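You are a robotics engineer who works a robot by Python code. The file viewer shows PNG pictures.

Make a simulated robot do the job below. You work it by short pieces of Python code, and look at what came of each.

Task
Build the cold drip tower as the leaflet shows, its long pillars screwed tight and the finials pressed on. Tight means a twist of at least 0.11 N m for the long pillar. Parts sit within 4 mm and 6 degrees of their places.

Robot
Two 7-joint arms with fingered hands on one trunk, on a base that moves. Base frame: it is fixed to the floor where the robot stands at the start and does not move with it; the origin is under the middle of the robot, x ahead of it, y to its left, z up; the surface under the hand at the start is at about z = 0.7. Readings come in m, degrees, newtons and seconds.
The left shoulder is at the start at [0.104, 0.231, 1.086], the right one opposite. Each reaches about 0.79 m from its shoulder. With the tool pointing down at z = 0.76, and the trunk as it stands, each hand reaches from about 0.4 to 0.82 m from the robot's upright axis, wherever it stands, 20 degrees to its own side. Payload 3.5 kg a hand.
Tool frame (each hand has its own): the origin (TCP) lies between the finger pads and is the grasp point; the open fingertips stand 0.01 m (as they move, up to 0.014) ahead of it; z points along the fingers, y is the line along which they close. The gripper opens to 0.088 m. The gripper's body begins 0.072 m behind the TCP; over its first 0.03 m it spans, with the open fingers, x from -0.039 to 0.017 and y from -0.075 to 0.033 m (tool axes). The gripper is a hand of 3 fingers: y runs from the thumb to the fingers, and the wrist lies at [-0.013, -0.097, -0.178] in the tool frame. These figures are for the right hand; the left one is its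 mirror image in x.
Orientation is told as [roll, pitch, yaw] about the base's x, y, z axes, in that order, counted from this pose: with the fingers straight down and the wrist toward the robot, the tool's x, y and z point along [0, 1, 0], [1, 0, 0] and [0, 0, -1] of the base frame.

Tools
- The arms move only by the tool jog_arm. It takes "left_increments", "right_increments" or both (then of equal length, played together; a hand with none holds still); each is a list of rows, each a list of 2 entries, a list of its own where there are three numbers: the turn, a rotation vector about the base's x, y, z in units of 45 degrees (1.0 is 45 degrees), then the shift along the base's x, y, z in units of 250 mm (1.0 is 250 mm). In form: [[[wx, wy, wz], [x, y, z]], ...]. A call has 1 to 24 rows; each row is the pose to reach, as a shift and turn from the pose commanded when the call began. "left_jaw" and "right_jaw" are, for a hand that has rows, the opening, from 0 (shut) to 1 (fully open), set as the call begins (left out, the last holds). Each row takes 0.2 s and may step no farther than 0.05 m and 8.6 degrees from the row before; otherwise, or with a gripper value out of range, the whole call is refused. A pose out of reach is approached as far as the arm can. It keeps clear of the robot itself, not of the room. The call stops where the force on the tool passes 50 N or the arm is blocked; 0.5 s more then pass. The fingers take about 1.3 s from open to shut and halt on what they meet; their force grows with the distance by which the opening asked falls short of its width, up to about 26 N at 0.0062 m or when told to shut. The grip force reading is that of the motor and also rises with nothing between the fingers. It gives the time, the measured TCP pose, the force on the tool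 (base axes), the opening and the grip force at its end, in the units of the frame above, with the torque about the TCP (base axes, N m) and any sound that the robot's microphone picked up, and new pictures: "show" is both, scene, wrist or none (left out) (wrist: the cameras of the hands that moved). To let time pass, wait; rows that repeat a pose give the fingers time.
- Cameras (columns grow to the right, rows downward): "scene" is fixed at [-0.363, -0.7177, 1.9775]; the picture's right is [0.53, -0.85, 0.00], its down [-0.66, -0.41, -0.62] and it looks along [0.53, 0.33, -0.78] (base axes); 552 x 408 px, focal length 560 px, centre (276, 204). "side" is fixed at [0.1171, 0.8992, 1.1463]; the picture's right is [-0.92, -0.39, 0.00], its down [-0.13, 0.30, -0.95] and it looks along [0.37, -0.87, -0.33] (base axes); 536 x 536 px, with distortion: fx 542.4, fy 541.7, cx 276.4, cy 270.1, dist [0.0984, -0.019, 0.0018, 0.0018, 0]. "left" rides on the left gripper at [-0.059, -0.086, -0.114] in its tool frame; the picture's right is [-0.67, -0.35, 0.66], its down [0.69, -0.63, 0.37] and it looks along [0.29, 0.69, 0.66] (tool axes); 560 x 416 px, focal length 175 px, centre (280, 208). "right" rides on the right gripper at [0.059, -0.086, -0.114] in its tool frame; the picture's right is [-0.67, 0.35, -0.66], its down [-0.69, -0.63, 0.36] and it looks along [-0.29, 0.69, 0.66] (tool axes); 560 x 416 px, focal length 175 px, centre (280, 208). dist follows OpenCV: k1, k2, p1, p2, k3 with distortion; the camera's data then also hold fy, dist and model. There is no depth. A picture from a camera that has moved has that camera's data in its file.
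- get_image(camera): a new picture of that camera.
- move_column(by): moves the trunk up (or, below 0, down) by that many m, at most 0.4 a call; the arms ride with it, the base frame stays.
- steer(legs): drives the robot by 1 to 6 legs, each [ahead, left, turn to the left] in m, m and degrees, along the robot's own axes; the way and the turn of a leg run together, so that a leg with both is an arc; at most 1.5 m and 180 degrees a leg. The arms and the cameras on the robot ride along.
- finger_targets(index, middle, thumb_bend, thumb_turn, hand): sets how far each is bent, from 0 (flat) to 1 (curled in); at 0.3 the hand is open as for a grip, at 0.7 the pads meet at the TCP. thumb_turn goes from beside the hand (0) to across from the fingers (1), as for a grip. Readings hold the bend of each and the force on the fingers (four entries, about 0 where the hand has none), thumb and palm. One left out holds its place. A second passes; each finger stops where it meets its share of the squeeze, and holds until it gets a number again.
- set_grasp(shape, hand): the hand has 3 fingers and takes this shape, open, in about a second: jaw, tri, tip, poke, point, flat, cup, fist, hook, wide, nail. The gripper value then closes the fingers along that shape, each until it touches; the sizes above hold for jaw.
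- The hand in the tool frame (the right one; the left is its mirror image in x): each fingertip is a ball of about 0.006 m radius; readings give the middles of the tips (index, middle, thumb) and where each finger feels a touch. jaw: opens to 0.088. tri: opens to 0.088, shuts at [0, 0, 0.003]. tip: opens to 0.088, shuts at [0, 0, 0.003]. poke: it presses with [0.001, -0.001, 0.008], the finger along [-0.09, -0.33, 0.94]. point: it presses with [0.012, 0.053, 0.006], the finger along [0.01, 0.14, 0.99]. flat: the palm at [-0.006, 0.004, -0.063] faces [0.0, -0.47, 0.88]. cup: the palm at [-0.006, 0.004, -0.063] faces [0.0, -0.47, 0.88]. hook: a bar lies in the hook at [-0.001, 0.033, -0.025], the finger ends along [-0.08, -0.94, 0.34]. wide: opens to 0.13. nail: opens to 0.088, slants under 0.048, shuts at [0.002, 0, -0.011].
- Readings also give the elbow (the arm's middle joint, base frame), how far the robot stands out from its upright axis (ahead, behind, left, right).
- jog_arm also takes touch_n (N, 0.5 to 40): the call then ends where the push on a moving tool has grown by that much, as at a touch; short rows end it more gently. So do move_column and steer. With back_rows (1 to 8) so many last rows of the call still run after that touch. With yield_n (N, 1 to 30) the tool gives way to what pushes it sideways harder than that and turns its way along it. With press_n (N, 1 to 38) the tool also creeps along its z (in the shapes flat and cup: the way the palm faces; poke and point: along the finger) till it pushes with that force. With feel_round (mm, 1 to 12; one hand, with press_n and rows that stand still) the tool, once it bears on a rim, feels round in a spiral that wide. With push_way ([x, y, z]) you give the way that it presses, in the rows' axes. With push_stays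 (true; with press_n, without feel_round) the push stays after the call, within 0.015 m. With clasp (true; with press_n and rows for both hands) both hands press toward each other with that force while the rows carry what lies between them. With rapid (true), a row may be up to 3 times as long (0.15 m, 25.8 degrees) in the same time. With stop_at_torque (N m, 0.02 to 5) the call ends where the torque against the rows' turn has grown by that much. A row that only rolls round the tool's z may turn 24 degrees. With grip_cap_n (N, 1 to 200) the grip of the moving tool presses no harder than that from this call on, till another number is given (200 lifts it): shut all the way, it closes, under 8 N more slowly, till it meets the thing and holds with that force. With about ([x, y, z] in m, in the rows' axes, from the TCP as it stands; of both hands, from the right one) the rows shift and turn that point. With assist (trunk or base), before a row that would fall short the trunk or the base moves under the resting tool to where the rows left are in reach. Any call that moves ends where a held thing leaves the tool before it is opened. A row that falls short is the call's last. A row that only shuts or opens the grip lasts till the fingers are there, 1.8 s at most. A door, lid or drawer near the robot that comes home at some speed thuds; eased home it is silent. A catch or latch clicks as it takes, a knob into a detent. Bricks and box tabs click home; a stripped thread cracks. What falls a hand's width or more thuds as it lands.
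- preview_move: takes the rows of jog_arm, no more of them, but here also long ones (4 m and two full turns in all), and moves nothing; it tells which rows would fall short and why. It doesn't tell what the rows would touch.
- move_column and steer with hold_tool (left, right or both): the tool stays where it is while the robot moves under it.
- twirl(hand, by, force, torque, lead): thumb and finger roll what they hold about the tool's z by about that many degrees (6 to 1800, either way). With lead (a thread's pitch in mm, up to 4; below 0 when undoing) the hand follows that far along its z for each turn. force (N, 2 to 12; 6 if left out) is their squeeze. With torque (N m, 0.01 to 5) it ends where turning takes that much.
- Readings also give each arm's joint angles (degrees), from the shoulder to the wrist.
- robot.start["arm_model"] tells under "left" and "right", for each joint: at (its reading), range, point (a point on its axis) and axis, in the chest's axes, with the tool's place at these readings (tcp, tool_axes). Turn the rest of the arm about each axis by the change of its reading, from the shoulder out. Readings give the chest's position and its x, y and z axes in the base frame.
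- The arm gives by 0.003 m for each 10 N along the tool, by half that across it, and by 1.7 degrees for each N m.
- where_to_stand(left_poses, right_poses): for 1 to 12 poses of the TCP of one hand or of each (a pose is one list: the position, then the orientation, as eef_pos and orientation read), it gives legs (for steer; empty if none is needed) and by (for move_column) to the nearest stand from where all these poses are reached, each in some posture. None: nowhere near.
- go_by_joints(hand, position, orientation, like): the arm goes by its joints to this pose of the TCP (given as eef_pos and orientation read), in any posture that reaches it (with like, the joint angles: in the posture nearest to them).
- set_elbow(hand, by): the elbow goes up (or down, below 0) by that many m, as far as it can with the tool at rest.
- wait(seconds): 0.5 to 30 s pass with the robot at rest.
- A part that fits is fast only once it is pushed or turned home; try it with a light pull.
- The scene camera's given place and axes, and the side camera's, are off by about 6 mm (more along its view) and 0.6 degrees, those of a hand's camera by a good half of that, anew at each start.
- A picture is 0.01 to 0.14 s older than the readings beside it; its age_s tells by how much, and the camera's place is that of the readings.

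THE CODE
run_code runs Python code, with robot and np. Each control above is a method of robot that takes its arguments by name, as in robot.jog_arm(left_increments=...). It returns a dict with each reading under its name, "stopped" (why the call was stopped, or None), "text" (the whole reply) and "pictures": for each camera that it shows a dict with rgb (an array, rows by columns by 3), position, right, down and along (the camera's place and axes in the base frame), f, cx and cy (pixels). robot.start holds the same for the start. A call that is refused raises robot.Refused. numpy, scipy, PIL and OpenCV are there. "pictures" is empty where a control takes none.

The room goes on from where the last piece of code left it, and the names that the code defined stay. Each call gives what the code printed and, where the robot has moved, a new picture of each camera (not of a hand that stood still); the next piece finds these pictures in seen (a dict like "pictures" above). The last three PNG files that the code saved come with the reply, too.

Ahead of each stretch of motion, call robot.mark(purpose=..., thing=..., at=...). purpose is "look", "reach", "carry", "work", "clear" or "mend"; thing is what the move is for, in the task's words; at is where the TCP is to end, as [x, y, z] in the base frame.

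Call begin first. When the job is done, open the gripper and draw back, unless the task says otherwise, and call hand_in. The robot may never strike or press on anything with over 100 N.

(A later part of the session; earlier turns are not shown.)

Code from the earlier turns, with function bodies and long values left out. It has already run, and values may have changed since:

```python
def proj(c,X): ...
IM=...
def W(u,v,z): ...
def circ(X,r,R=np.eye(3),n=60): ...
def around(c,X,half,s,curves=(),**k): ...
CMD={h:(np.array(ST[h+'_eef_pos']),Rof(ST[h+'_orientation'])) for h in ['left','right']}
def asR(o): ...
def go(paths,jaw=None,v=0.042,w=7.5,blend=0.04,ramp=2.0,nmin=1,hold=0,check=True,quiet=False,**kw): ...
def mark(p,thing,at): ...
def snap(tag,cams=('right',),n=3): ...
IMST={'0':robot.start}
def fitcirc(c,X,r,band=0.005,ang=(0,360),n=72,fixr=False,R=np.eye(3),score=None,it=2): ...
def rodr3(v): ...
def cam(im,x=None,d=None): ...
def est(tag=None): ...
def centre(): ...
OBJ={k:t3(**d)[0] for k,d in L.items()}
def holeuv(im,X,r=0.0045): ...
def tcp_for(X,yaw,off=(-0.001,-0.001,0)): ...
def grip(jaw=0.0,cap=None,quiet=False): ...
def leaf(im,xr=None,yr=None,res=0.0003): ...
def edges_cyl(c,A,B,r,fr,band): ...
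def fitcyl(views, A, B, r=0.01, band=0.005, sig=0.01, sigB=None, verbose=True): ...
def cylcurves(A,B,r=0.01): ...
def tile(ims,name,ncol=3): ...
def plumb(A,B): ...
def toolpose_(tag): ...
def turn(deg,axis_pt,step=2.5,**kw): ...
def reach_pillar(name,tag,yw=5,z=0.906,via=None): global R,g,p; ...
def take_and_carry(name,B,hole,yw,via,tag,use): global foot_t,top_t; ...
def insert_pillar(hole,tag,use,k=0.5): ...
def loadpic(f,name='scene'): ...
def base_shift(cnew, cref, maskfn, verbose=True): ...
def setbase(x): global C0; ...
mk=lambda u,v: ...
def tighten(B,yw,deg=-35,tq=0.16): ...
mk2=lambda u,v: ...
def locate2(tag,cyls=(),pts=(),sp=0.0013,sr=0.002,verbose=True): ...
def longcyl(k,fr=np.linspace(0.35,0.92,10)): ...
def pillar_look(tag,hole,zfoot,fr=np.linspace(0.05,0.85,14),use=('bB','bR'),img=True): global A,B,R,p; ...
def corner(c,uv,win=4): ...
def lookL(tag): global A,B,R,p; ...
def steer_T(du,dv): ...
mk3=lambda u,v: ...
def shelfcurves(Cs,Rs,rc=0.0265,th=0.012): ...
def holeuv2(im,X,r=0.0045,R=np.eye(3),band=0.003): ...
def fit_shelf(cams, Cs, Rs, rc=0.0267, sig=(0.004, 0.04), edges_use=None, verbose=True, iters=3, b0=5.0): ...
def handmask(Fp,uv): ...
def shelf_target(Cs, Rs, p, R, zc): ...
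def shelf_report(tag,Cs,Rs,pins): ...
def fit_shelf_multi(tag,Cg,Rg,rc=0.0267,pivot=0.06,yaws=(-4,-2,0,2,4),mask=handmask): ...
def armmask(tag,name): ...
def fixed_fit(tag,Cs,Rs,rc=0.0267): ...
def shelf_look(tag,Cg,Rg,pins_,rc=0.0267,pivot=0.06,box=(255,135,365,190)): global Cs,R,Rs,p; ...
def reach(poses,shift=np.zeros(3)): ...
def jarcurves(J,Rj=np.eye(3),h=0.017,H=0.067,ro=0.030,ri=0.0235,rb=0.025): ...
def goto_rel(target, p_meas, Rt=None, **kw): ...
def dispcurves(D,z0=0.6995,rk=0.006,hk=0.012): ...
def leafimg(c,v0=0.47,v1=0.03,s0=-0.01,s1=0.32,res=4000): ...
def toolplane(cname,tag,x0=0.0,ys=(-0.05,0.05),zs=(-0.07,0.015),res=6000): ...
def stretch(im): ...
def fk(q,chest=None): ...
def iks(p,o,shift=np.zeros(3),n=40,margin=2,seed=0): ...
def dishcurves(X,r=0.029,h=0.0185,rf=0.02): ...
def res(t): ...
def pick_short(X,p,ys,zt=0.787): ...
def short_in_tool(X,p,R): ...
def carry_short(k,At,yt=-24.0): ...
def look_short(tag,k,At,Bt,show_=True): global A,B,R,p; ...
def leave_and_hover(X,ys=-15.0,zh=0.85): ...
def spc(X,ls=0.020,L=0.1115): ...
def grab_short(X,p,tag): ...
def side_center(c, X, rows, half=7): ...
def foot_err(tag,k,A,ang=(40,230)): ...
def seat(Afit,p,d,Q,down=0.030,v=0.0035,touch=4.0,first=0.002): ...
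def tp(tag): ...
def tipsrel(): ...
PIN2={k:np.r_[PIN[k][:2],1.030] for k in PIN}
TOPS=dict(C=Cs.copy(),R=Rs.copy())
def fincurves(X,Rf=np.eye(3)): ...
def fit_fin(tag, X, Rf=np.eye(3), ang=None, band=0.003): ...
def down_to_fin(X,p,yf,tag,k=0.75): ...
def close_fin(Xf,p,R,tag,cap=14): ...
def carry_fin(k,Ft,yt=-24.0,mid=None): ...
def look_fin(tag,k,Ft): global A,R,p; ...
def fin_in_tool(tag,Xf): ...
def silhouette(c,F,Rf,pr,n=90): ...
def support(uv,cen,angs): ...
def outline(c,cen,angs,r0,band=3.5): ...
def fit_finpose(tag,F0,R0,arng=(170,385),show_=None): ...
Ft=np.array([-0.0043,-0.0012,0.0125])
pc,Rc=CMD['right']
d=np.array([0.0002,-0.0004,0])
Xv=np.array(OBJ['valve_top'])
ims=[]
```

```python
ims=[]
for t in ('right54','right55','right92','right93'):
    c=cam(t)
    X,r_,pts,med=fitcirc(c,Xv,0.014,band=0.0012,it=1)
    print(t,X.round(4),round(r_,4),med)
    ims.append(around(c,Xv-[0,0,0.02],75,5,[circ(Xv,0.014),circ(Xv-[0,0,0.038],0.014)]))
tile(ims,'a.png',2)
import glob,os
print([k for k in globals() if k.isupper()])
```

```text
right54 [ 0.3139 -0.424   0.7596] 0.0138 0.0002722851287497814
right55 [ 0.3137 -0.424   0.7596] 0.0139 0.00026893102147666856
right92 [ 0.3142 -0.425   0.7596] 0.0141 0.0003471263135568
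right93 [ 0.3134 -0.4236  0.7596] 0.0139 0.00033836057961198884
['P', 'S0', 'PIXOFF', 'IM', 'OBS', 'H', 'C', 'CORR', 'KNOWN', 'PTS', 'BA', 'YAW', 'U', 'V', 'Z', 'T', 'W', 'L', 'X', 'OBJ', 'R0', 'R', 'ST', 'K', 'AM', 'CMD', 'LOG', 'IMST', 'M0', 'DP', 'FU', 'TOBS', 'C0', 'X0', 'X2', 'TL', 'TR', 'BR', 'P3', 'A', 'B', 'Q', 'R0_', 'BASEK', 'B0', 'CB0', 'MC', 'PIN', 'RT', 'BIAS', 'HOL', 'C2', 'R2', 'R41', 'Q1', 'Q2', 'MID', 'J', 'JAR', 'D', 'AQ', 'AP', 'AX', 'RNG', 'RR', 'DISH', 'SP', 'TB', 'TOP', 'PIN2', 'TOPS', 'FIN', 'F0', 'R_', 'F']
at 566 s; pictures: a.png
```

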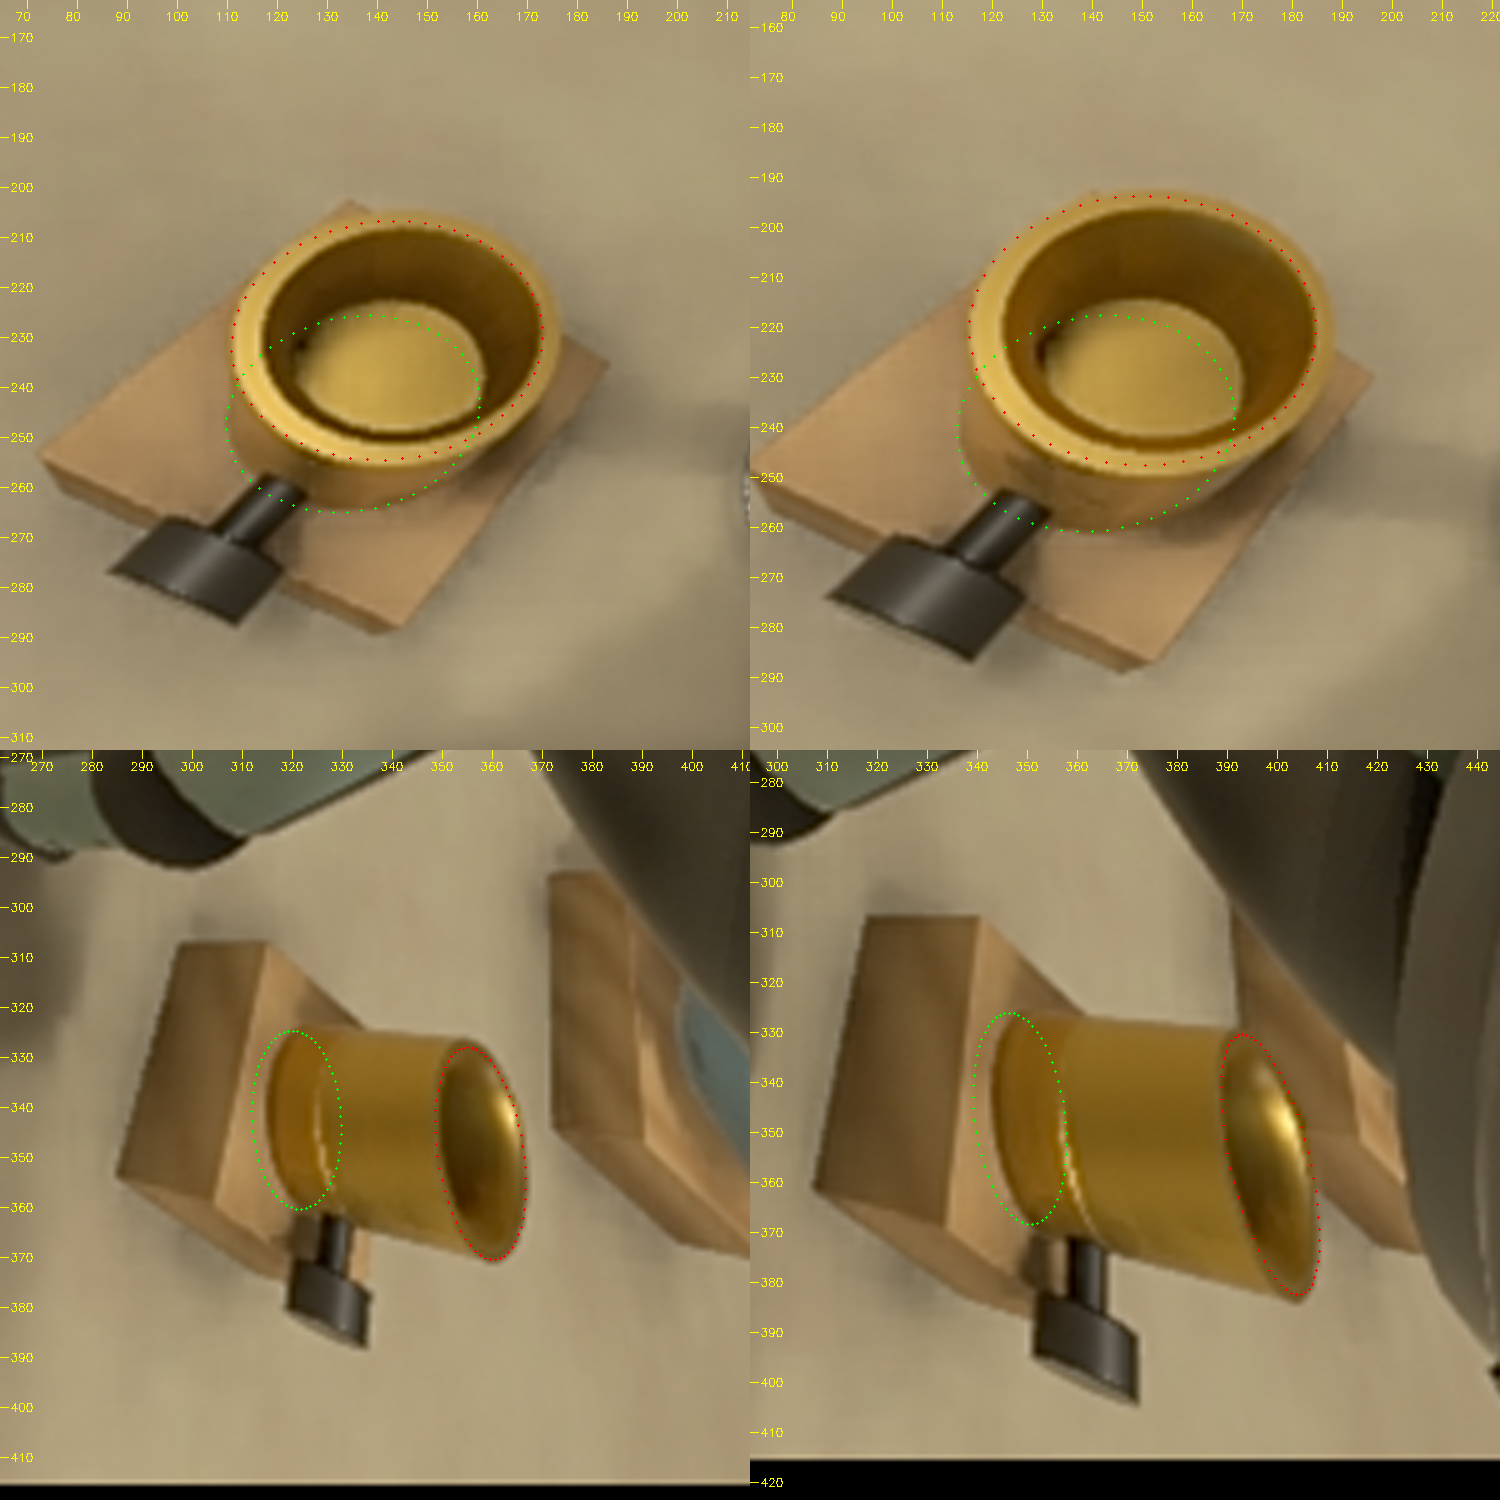

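```python
print(type(IMST), len(IMST))
keys=[k for k in IMST if k.startswith('right') or k.startswith('left')]
Lp=W(0.69,0.36,0.735)
best=[]
for k in keys:
    try:
        c=cam(k); uv=proj(c,Lp)[0]; dist=np.linalg.norm(np.array(c['position'])-Lp)
        if 20<uv[0]<540 and 20<uv[1]<396 and (Lp-np.array(c['position']))@np.array(c['along'])>0: best.append((round(dist,3),k,uv.round(0)))
    except Exception as e: pass
best.sort(key=lambda x:x[0]); print(best[:15])
```

```text
<class 'dict'> 112
[]
at 566 s; pictures: none, as the robot has not moved
```

```python
print(list(IM.keys())[-20:], list(IMST.keys())[-5:])
best=[]
for k in IM:
    if not (k.startswith('right') or k.startswith('left')): continue
    try:
        c=cam(k); uv=proj(c,Lp)[0]; dist=np.linalg.norm(np.array(c['position'])-Lp)
        if 20<uv[0]<540 and 20<uv[1]<396 and (Lp-np.array(c['position']))@np.array(c['along'])>0: best.append((round(dist,3),k,uv.round(0)))
    except Exception as e: print(k,e)
best.sort(key=lambda x:x[0]); print(best[:15])
```

```text
['right104', 'side104', 'scene104', 'right105', 'side105', 'scene105', 'right106', 'side106', 'scene106', 'right107', 'right108', 'right109', 'side109', 'scene109', 'right110', 'side110', 'scene110', 'right111', 'side111', 'scene111'] ['107', '108', '109', '110', '111']
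[(np.float64(0.28), 'right85', array([362., 254.])), (np.float64(0.281), 'right86', array([362., 254.])), (np.float64(0.284), 'right87', array([352., 256.])), (np.float64(0.285), 'right88', array([352., 256.])), (np.float64(0.288), 'right84', array([354., 256.])), (np.float64(0.29), 'right83', array([347., 258.])), (np.float64(0.306), 'right80', array([287., 166.])), (np.float64(0.308), 'right76', array([270., 143.])), (np.float64(0.321), 'right71', array([251., 116.])), (np.float64(0.321), 'right72', array([250., 116.])), (np.float64(0.337), 'right100', array([230.,  39.])), (np.float64(0.344), 'right79', array([266., 184.])), (np.float64(0.346), 'right75', array([250., 163.])), (np.float64(0.348), 'right30', array([245., 224.])), (np.float64(0.358), 'right23', array([236., 201.]))]
at 566 s; pictures: none, as the robot has not moved
```

```python
ims=[leafimg(cam(k),v0=0.47,v1=0.03,s0=-0.01,s1=0.13,res=4000) for k in ('right85','right80','right76')]
tile(ims,'a.png',1)
```

```text
at 566 s; pictures: a.png
```

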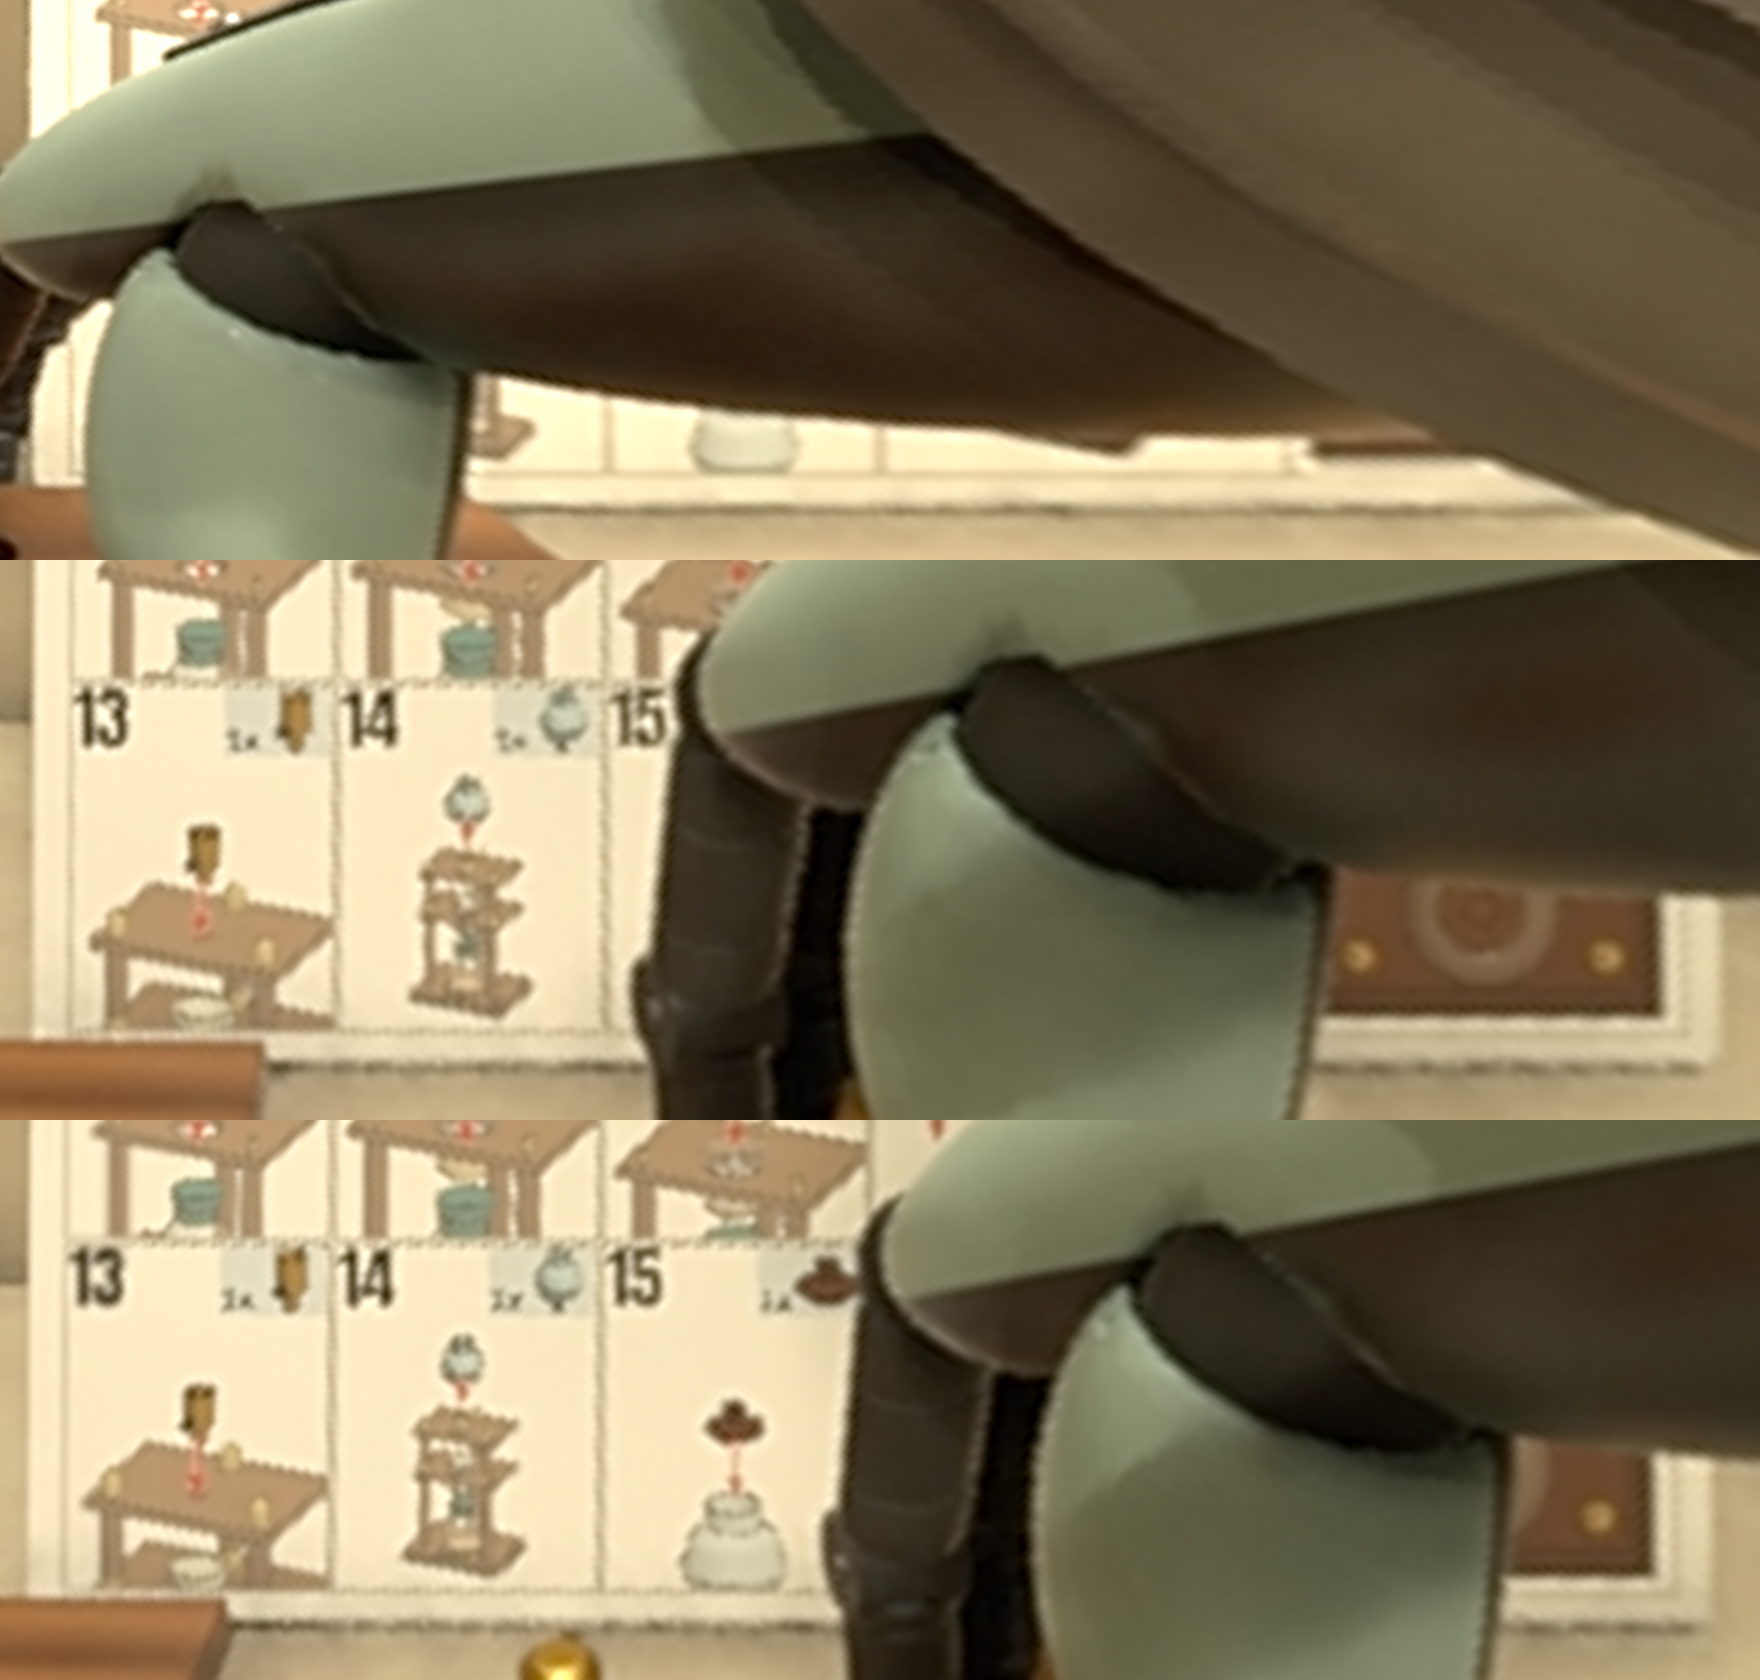

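```python
print(TOPS)
c4,c5,c2,c3=[cam(t) for t in ('right54','right55','right92','right93')]
def knobcurves(X,ang,zk,r0=0.0235,r1=0.031,rk=0.008,rs=0.003):
    d=np.array([np.cos(np.radians(ang)),np.sin(np.radians(ang)),0]); e=np.cross([0,0,1],d)
    Rk=np.stack([e,[0,0,1],d],1); O=np.array([X[0],X[1],zk])
    return [circ(O+d*r0,rk,Rk),circ(O+d*r1,rk,Rk),circ(O+d*0.0145,rs,Rk),circ(X,0.0145),circ(X-[0,0,0.035],0.0145)]
Xv=np.array([0.3139,-0.4241,0.7596])
ims=[around(c,Xv+[-0.012,0.004,-0.022],55,7,knobcurves(Xv,180-23.65,0.7325)) for c in (c4,c5,c2,c3)]
tile(ims,'a.png',2)
```

```text
{'C': array([ 0.5791, -0.4457,  1.0198]), 'R': array([[ 0.9215,  0.3884,  0.0033],
       [-0.3884,  0.9215, -0.0049],
       [-0.0049,  0.0032,  1.    ]])}
at 566 s; pictures: a.png
```

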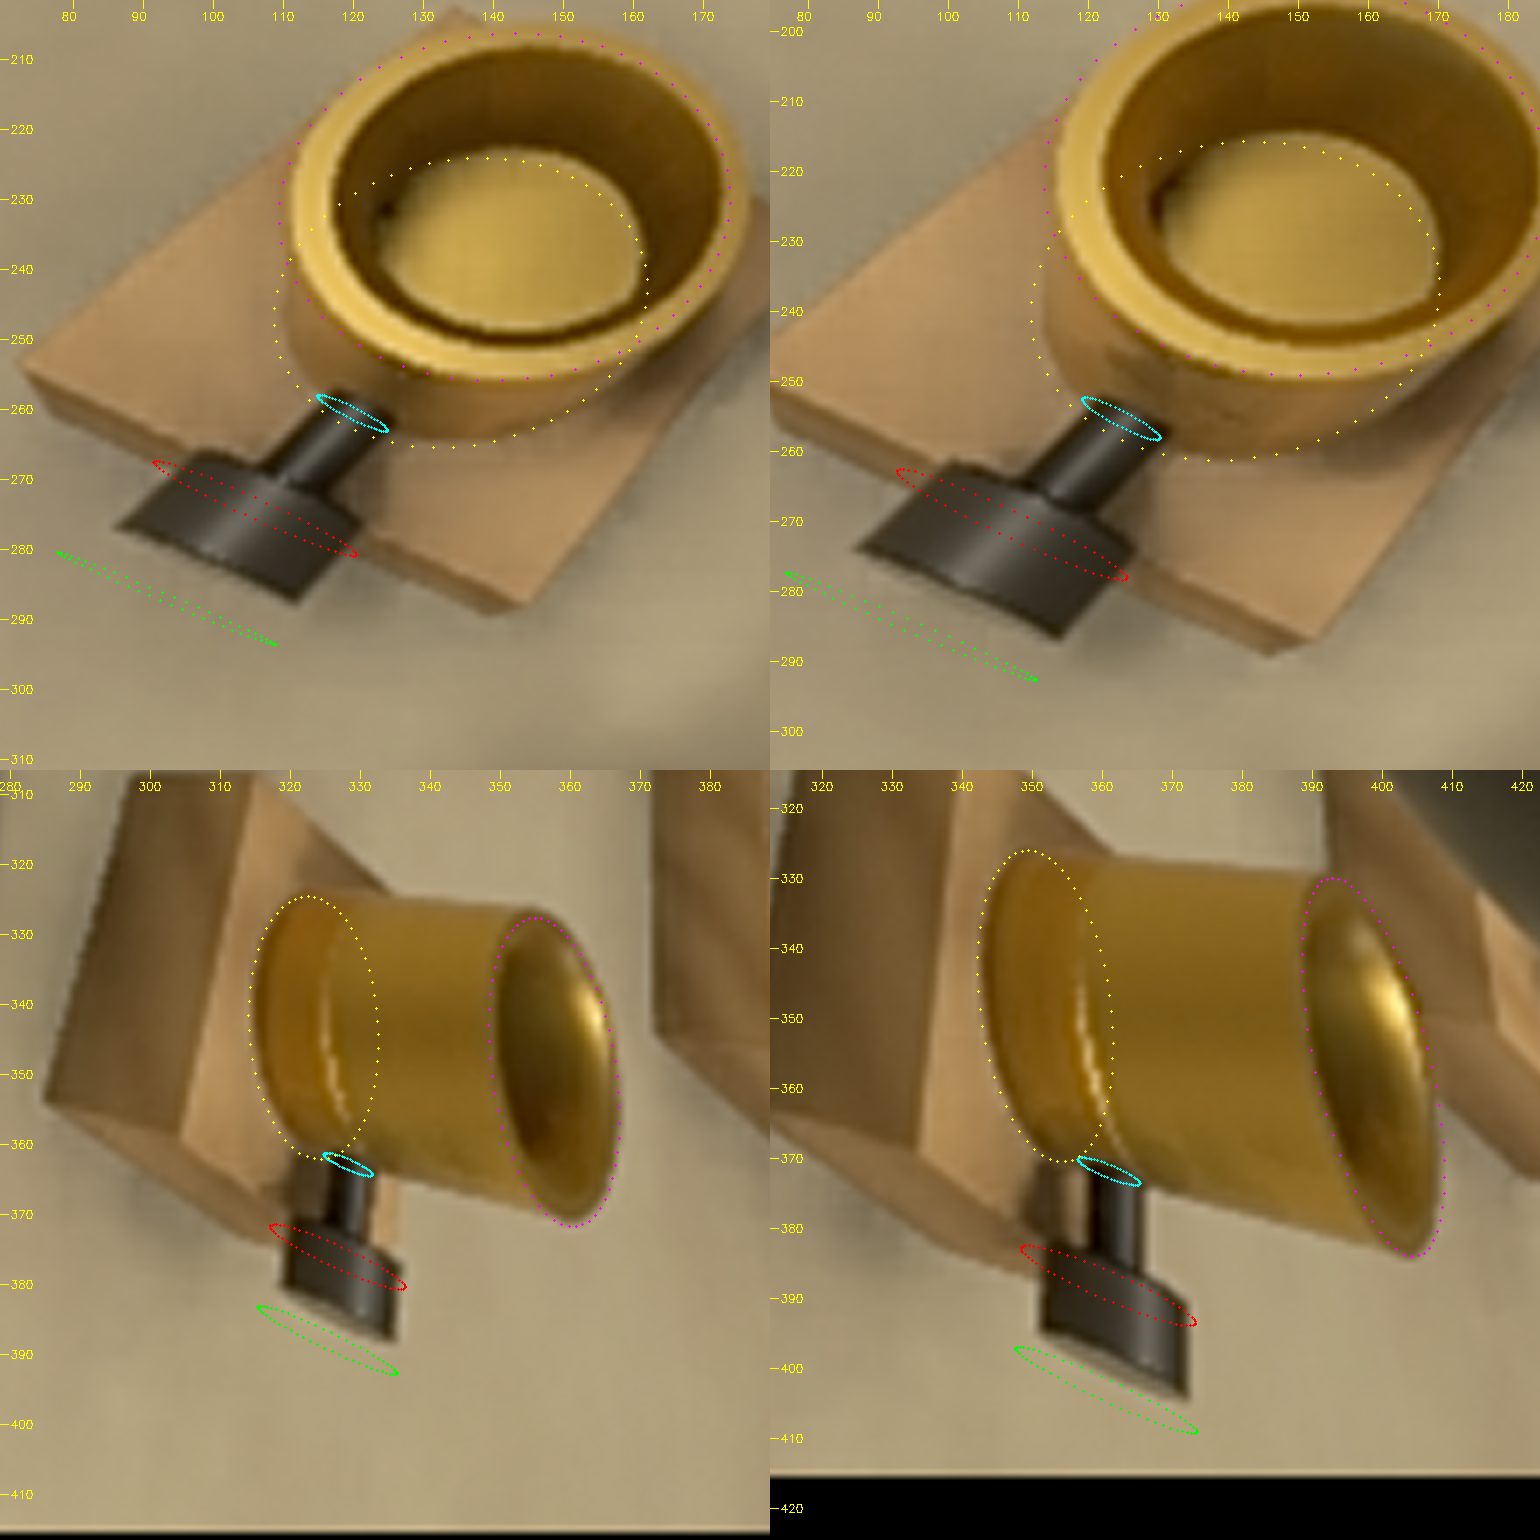

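```python
pc,Rc=CMD['right']
Ct=np.array([0.5788,-0.4452,1.0205])
for yaw in (-40,-24,-15,0,10):
    g=tcp_for([Xv[0],Xv[1],0.752],yaw,(-0.0018,-0.0008,0))
    seq=[(pc+[0,0,0.04],Rc),(W(0.56,-0.16,1.075),yaw),(g+[0,0,0.08],yaw),(g,yaw),(g+[0,0,0.06],yaw),(W(0.55,-0.21,1.09),yaw),(Ct+[0,0,0.075],yaw),(Ct+[0,0,0.027],yaw)]
    t=reach(seq); print(yaw,res(t)); 
print(t)
```

```text
-40 ok
-24 ok
-15 ok
0 ok
10 ok
every row is in reach
right fingertips at the last pose, as now bent (base frame): [[0.582, -0.44, 1.043], [0.59, -0.452, 1.043], [0.564, -0.447, 1.044]]
at 566 s; pictures: scene, side
```

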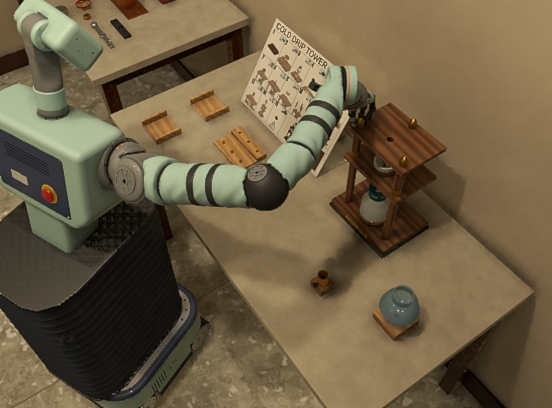

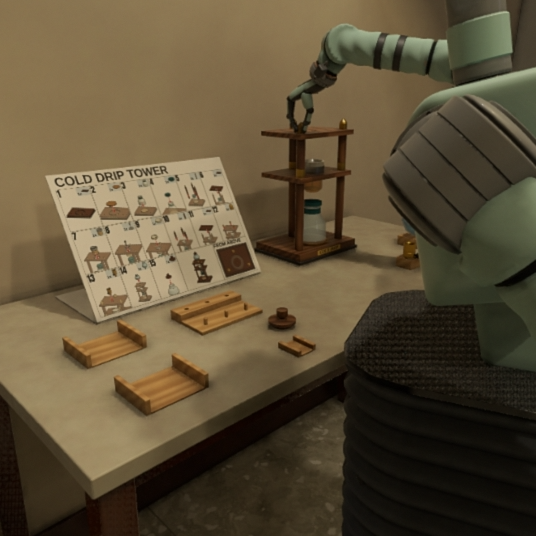

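```python
pc,Rc=CMD['right']; yaw=-5
mark('clear','finial',pc+[0,0,0.04])
grip(0.4,quiet=True)
g=tcp_for([Xv[0],Xv[1],0.7525],yaw,(-0.0018,-0.0008,0))
mark('reach','valve',g+[0,0,0.03])
r=go([(pc+[0,0,0.045],Rc,0.012),(W(0.56,-0.17,1.07),-10,0.06),(g+[0,0,0.10],yaw,0.04),(g+[0,0,0.03],yaw)],jaw=0.6,ramp=3)
snap('112',('right','side','scene'))
c=cam('right112'); print(toolpose_('112')[0])
X,r_,pts,med=fitcirc(c,Xv,0.0142,band=0.0015,it=1); print(X,r_,med)
tile([around(c,Xv-[0,0,0.01],60,7,knobcurves(Xv,180-23.65,0.733,0.021,0.0275,0.007)),around(cam('side112'),Ct+[0,0,0.01],55,7.5,[circ(Ct,0.0085)]+[circ(PIN2[k],0.009) for k in PIN2])],'a.png')
```

```text
t 571.2 stopped: None
right pos [0.3126, -0.4233, 0.7813] T [ 0.4562 -0.2623  0.7813] ori [-0.1, 0.3, -5.4] | cmd [ 0.3149 -0.4224  0.7825] [ 0.  0. -5.]
  F [0.5, -0.7, -0.3] M [0.01, -0.04, 0.0] open 0.0499 grip 0.1 ff [0.0, 0.0, 0.1, 0.0, 0.2, 0.0] bend [0.47, 0.47, 0.48, 1.0]
  tips [[0.0052, 0.0321, 0.0028], [-0.0098, 0.0322, 0.0026], [-0.0002, -0.0335, 0.0014]] q [-9.1, 28.9, 69.2, 107.2, 99.7, -113.9, 0.4] elbow [0.0675, -0.2192, 0.8344]
  > right joints allow a turn about the tool's z of: [220.0, -230.0]
[ 0.3135 -0.4236  0.7816]
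[ 0.3142 -0.4243  0.7596] 0.014767590258063278 0.0001673315942039488
at 571 s; pictures: scene, right, side, a.png
```

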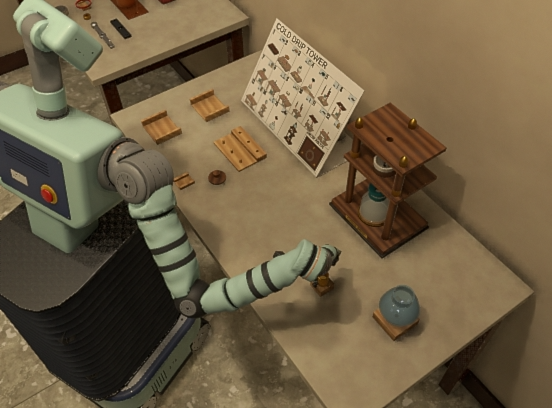

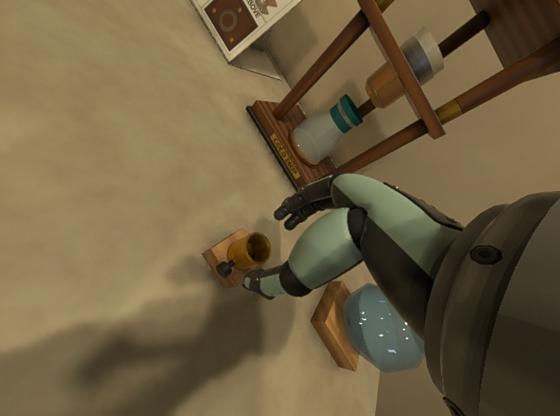

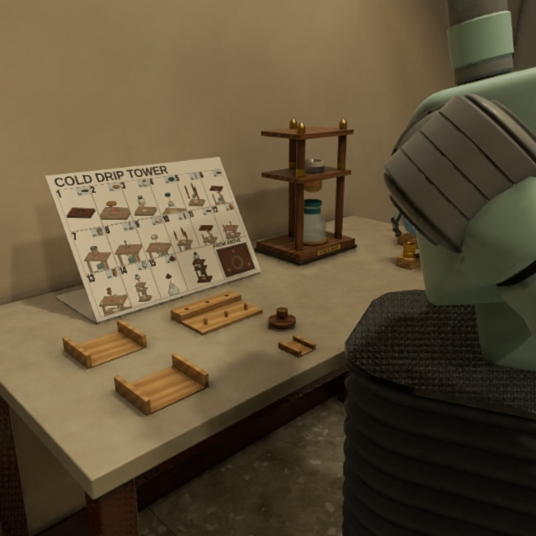

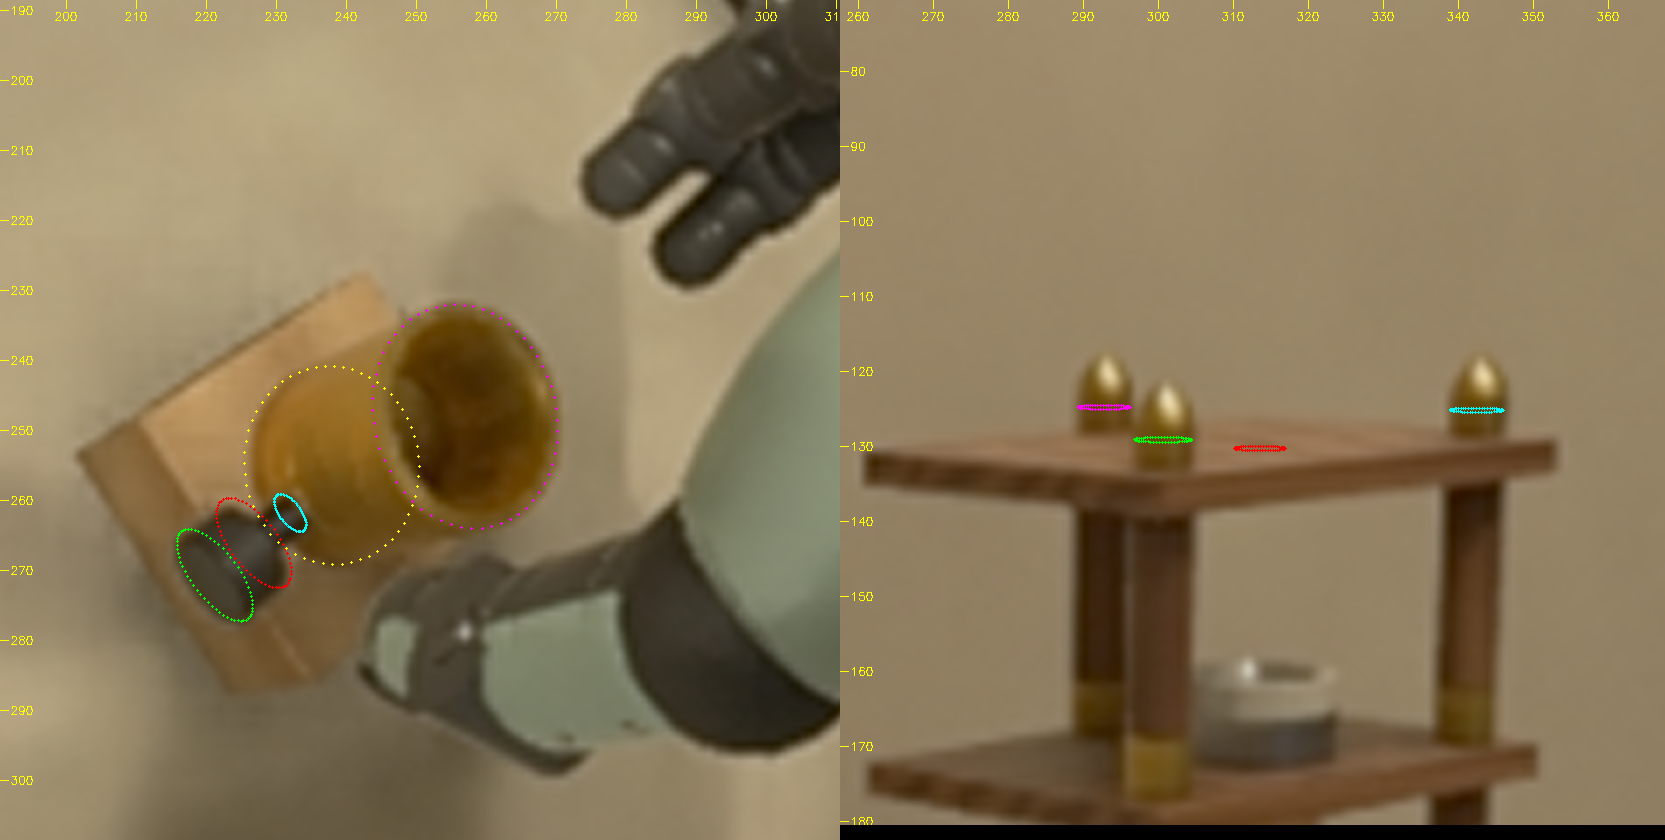

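```python
Xv=np.array([0.3141,-0.4243,0.7596])
g=tcp_for([Xv[0],Xv[1],0.7525],yaw,(-0.0018,-0.0008,0))
mark('reach','valve',g)
r=go([(g,yaw)],v=0.012,touch_n=4,quiet=True); print(r['stopped'])
if not r['stopped']:
    pc,Rc=CMD['right']
    r=go([(pc,Rc)],jaw=0,hold=6,grip_cap_n=12)
snap('113',('right','side'))
c=cam('right113'); print(toolpose_('113')[0])
tile([around(c,Xv-[0,0,0.01],60,7,knobcurves(Xv,180-23.65,0.733,0.021,0.0275,0.007)),around(cam('side113'),Xv,40,10,knobcurves(Xv,180-23.65,0.733,0.021,0.0275,0.007))],'a.png')
```

```text
None
t 576.5 stopped: None
right pos [0.3148, -0.4224, 0.7515] T [ 0.4578 -0.2606  0.7515] ori [0.0, 0.3, -5.0] | cmd [ 0.3151 -0.4226  0.7525] [ 0.  0. -5.]
  F [0.5, 0.0, -0.7] M [0.01, 0.0, 0.01] open 0.0234 grip 8.3 ff [4.6, 3.3, 0.0, 0.0, 7.3, 0.1] bend [0.61, 0.59, 0.6, 1.0]
  tips [[0.0053, 0.016, 0.0027], [-0.0082, 0.018, 0.0029], [-0.0002, -0.0185, 0.0038]] q [-6.6, 25.2, 68.9, 104.9, 95.3, -112.1, -5.6] elbow [0.0751, -0.2022, 0.8176]
  > left_mean force: [0.1, 0.08, 0.21]
  > right_mean force: [0.27, 0.0, 0.15]
  > right_touch: [[0.0038, 0.0129, 0.0034], [-0.008, 0.0142, 0.0025], [0.0003, -0.0138, 0.0034]]
  > right joints allow a turn about the tool's z of: [220.0, -230.0]
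[ 0.3148 -0.4222  0.7507]
at 577 s; pictures: scene, right, side, a.png
```

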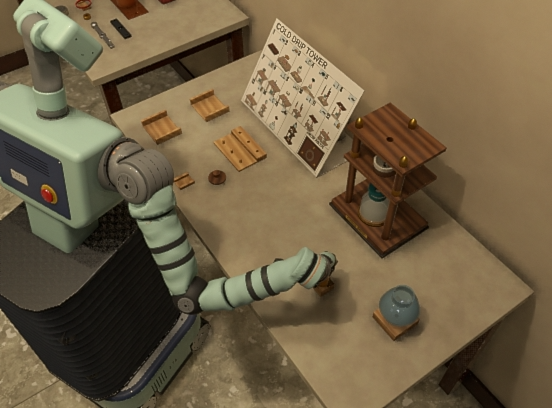

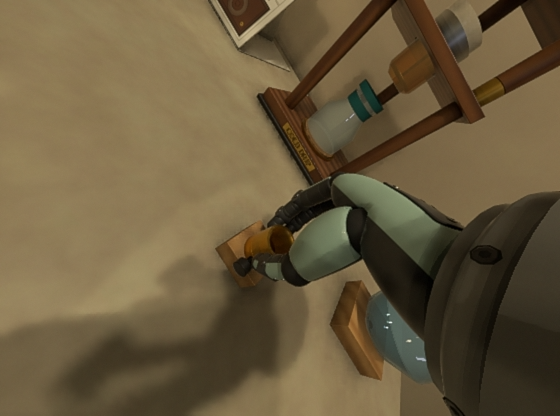

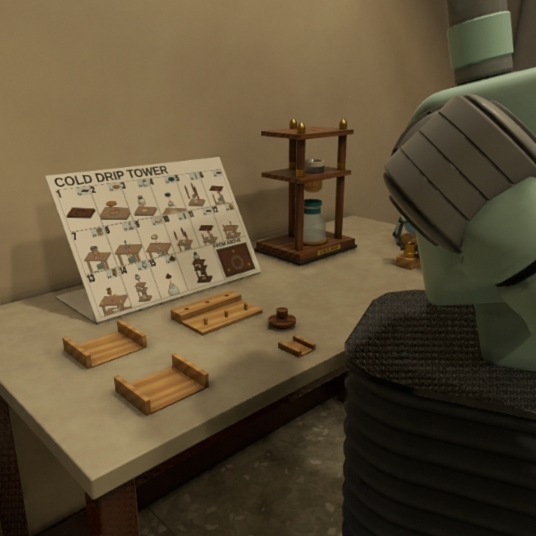

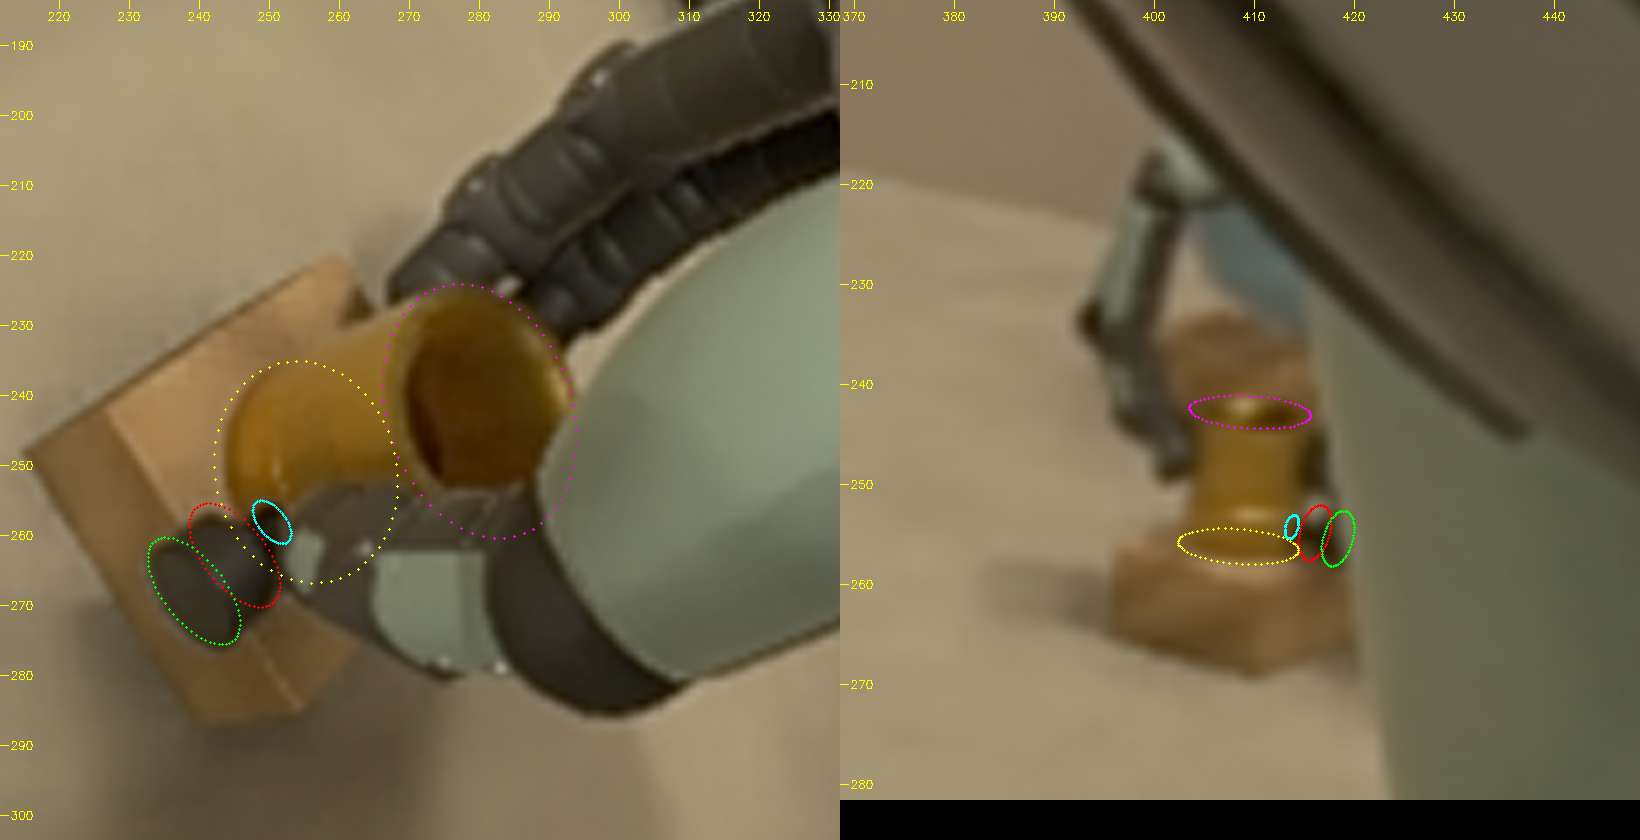

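```python
p113,R113=toolpose_('113')
Vt=R113.T@(Xv-p113); VR=R113.T@asR(0)  # valve top in tool
print(Vt)
pc,Rc=CMD['right']
mark('carry','valve',Ct+[0,0,0.06])
r=go([(pc+[0,0,0.045],Rc)],v=0.012)
snap('114',('right','side'))
p,R_=toolpose_('114'); Xn=p+R_@Vt
def vcurves(Xn,L=0.022,rs=0.006):
    return [circ(Xn,0.014),circ(Xn-[0,0,0.035],0.014),circ(Xn-[0,0,0.035+L],rs),circ(Xn-[0,0,0.035],rs)]
tile([around(cam('right114'),Xn-[0,0,0.025],50,8,vcurves(Xn)),around(cam('side114'),Xn-[0,0,0.035],33,12,vcurves(Xn))],'a.png')
```

```text
[-0.0022 -0.0006 -0.0089]
t 578.2 stopped: None
right pos [0.3128, -0.4232, 0.7971] T [ 0.4563 -0.2622  0.7971] ori [0.0, 0.3, -5.0] | cmd [ 0.3151 -0.4226  0.7975] [ 0.  0. -5.]
  F [-0.1, -0.2, -1.6] M [0.01, 0.02, 0.0] open 0.023 grip 11.7 ff [6.3, 4.9, 0.0, 0.0, 10.9, 0.1] bend [0.6, 0.59, 0.59, 1.0]
  tips [[0.0049, 0.017, 0.0034], [-0.0082, 0.018, 0.0029], [0.0013, -0.0165, 0.0021]] q [-9.8, 30.6, 69.8, 108.1, 102.3, -115.8, 3.2] elbow [0.0664, -0.2269, 0.8396]
  > right_touch: [[0.0035, 0.0137, 0.0036], [-0.0078, 0.014, 0.0016], [0.0015, -0.0138, 0.0015]]
  > right joints allow a turn about the tool's z of: [220.0, -240.0]
at 578 s; pictures: scene, right, side, a.png
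```

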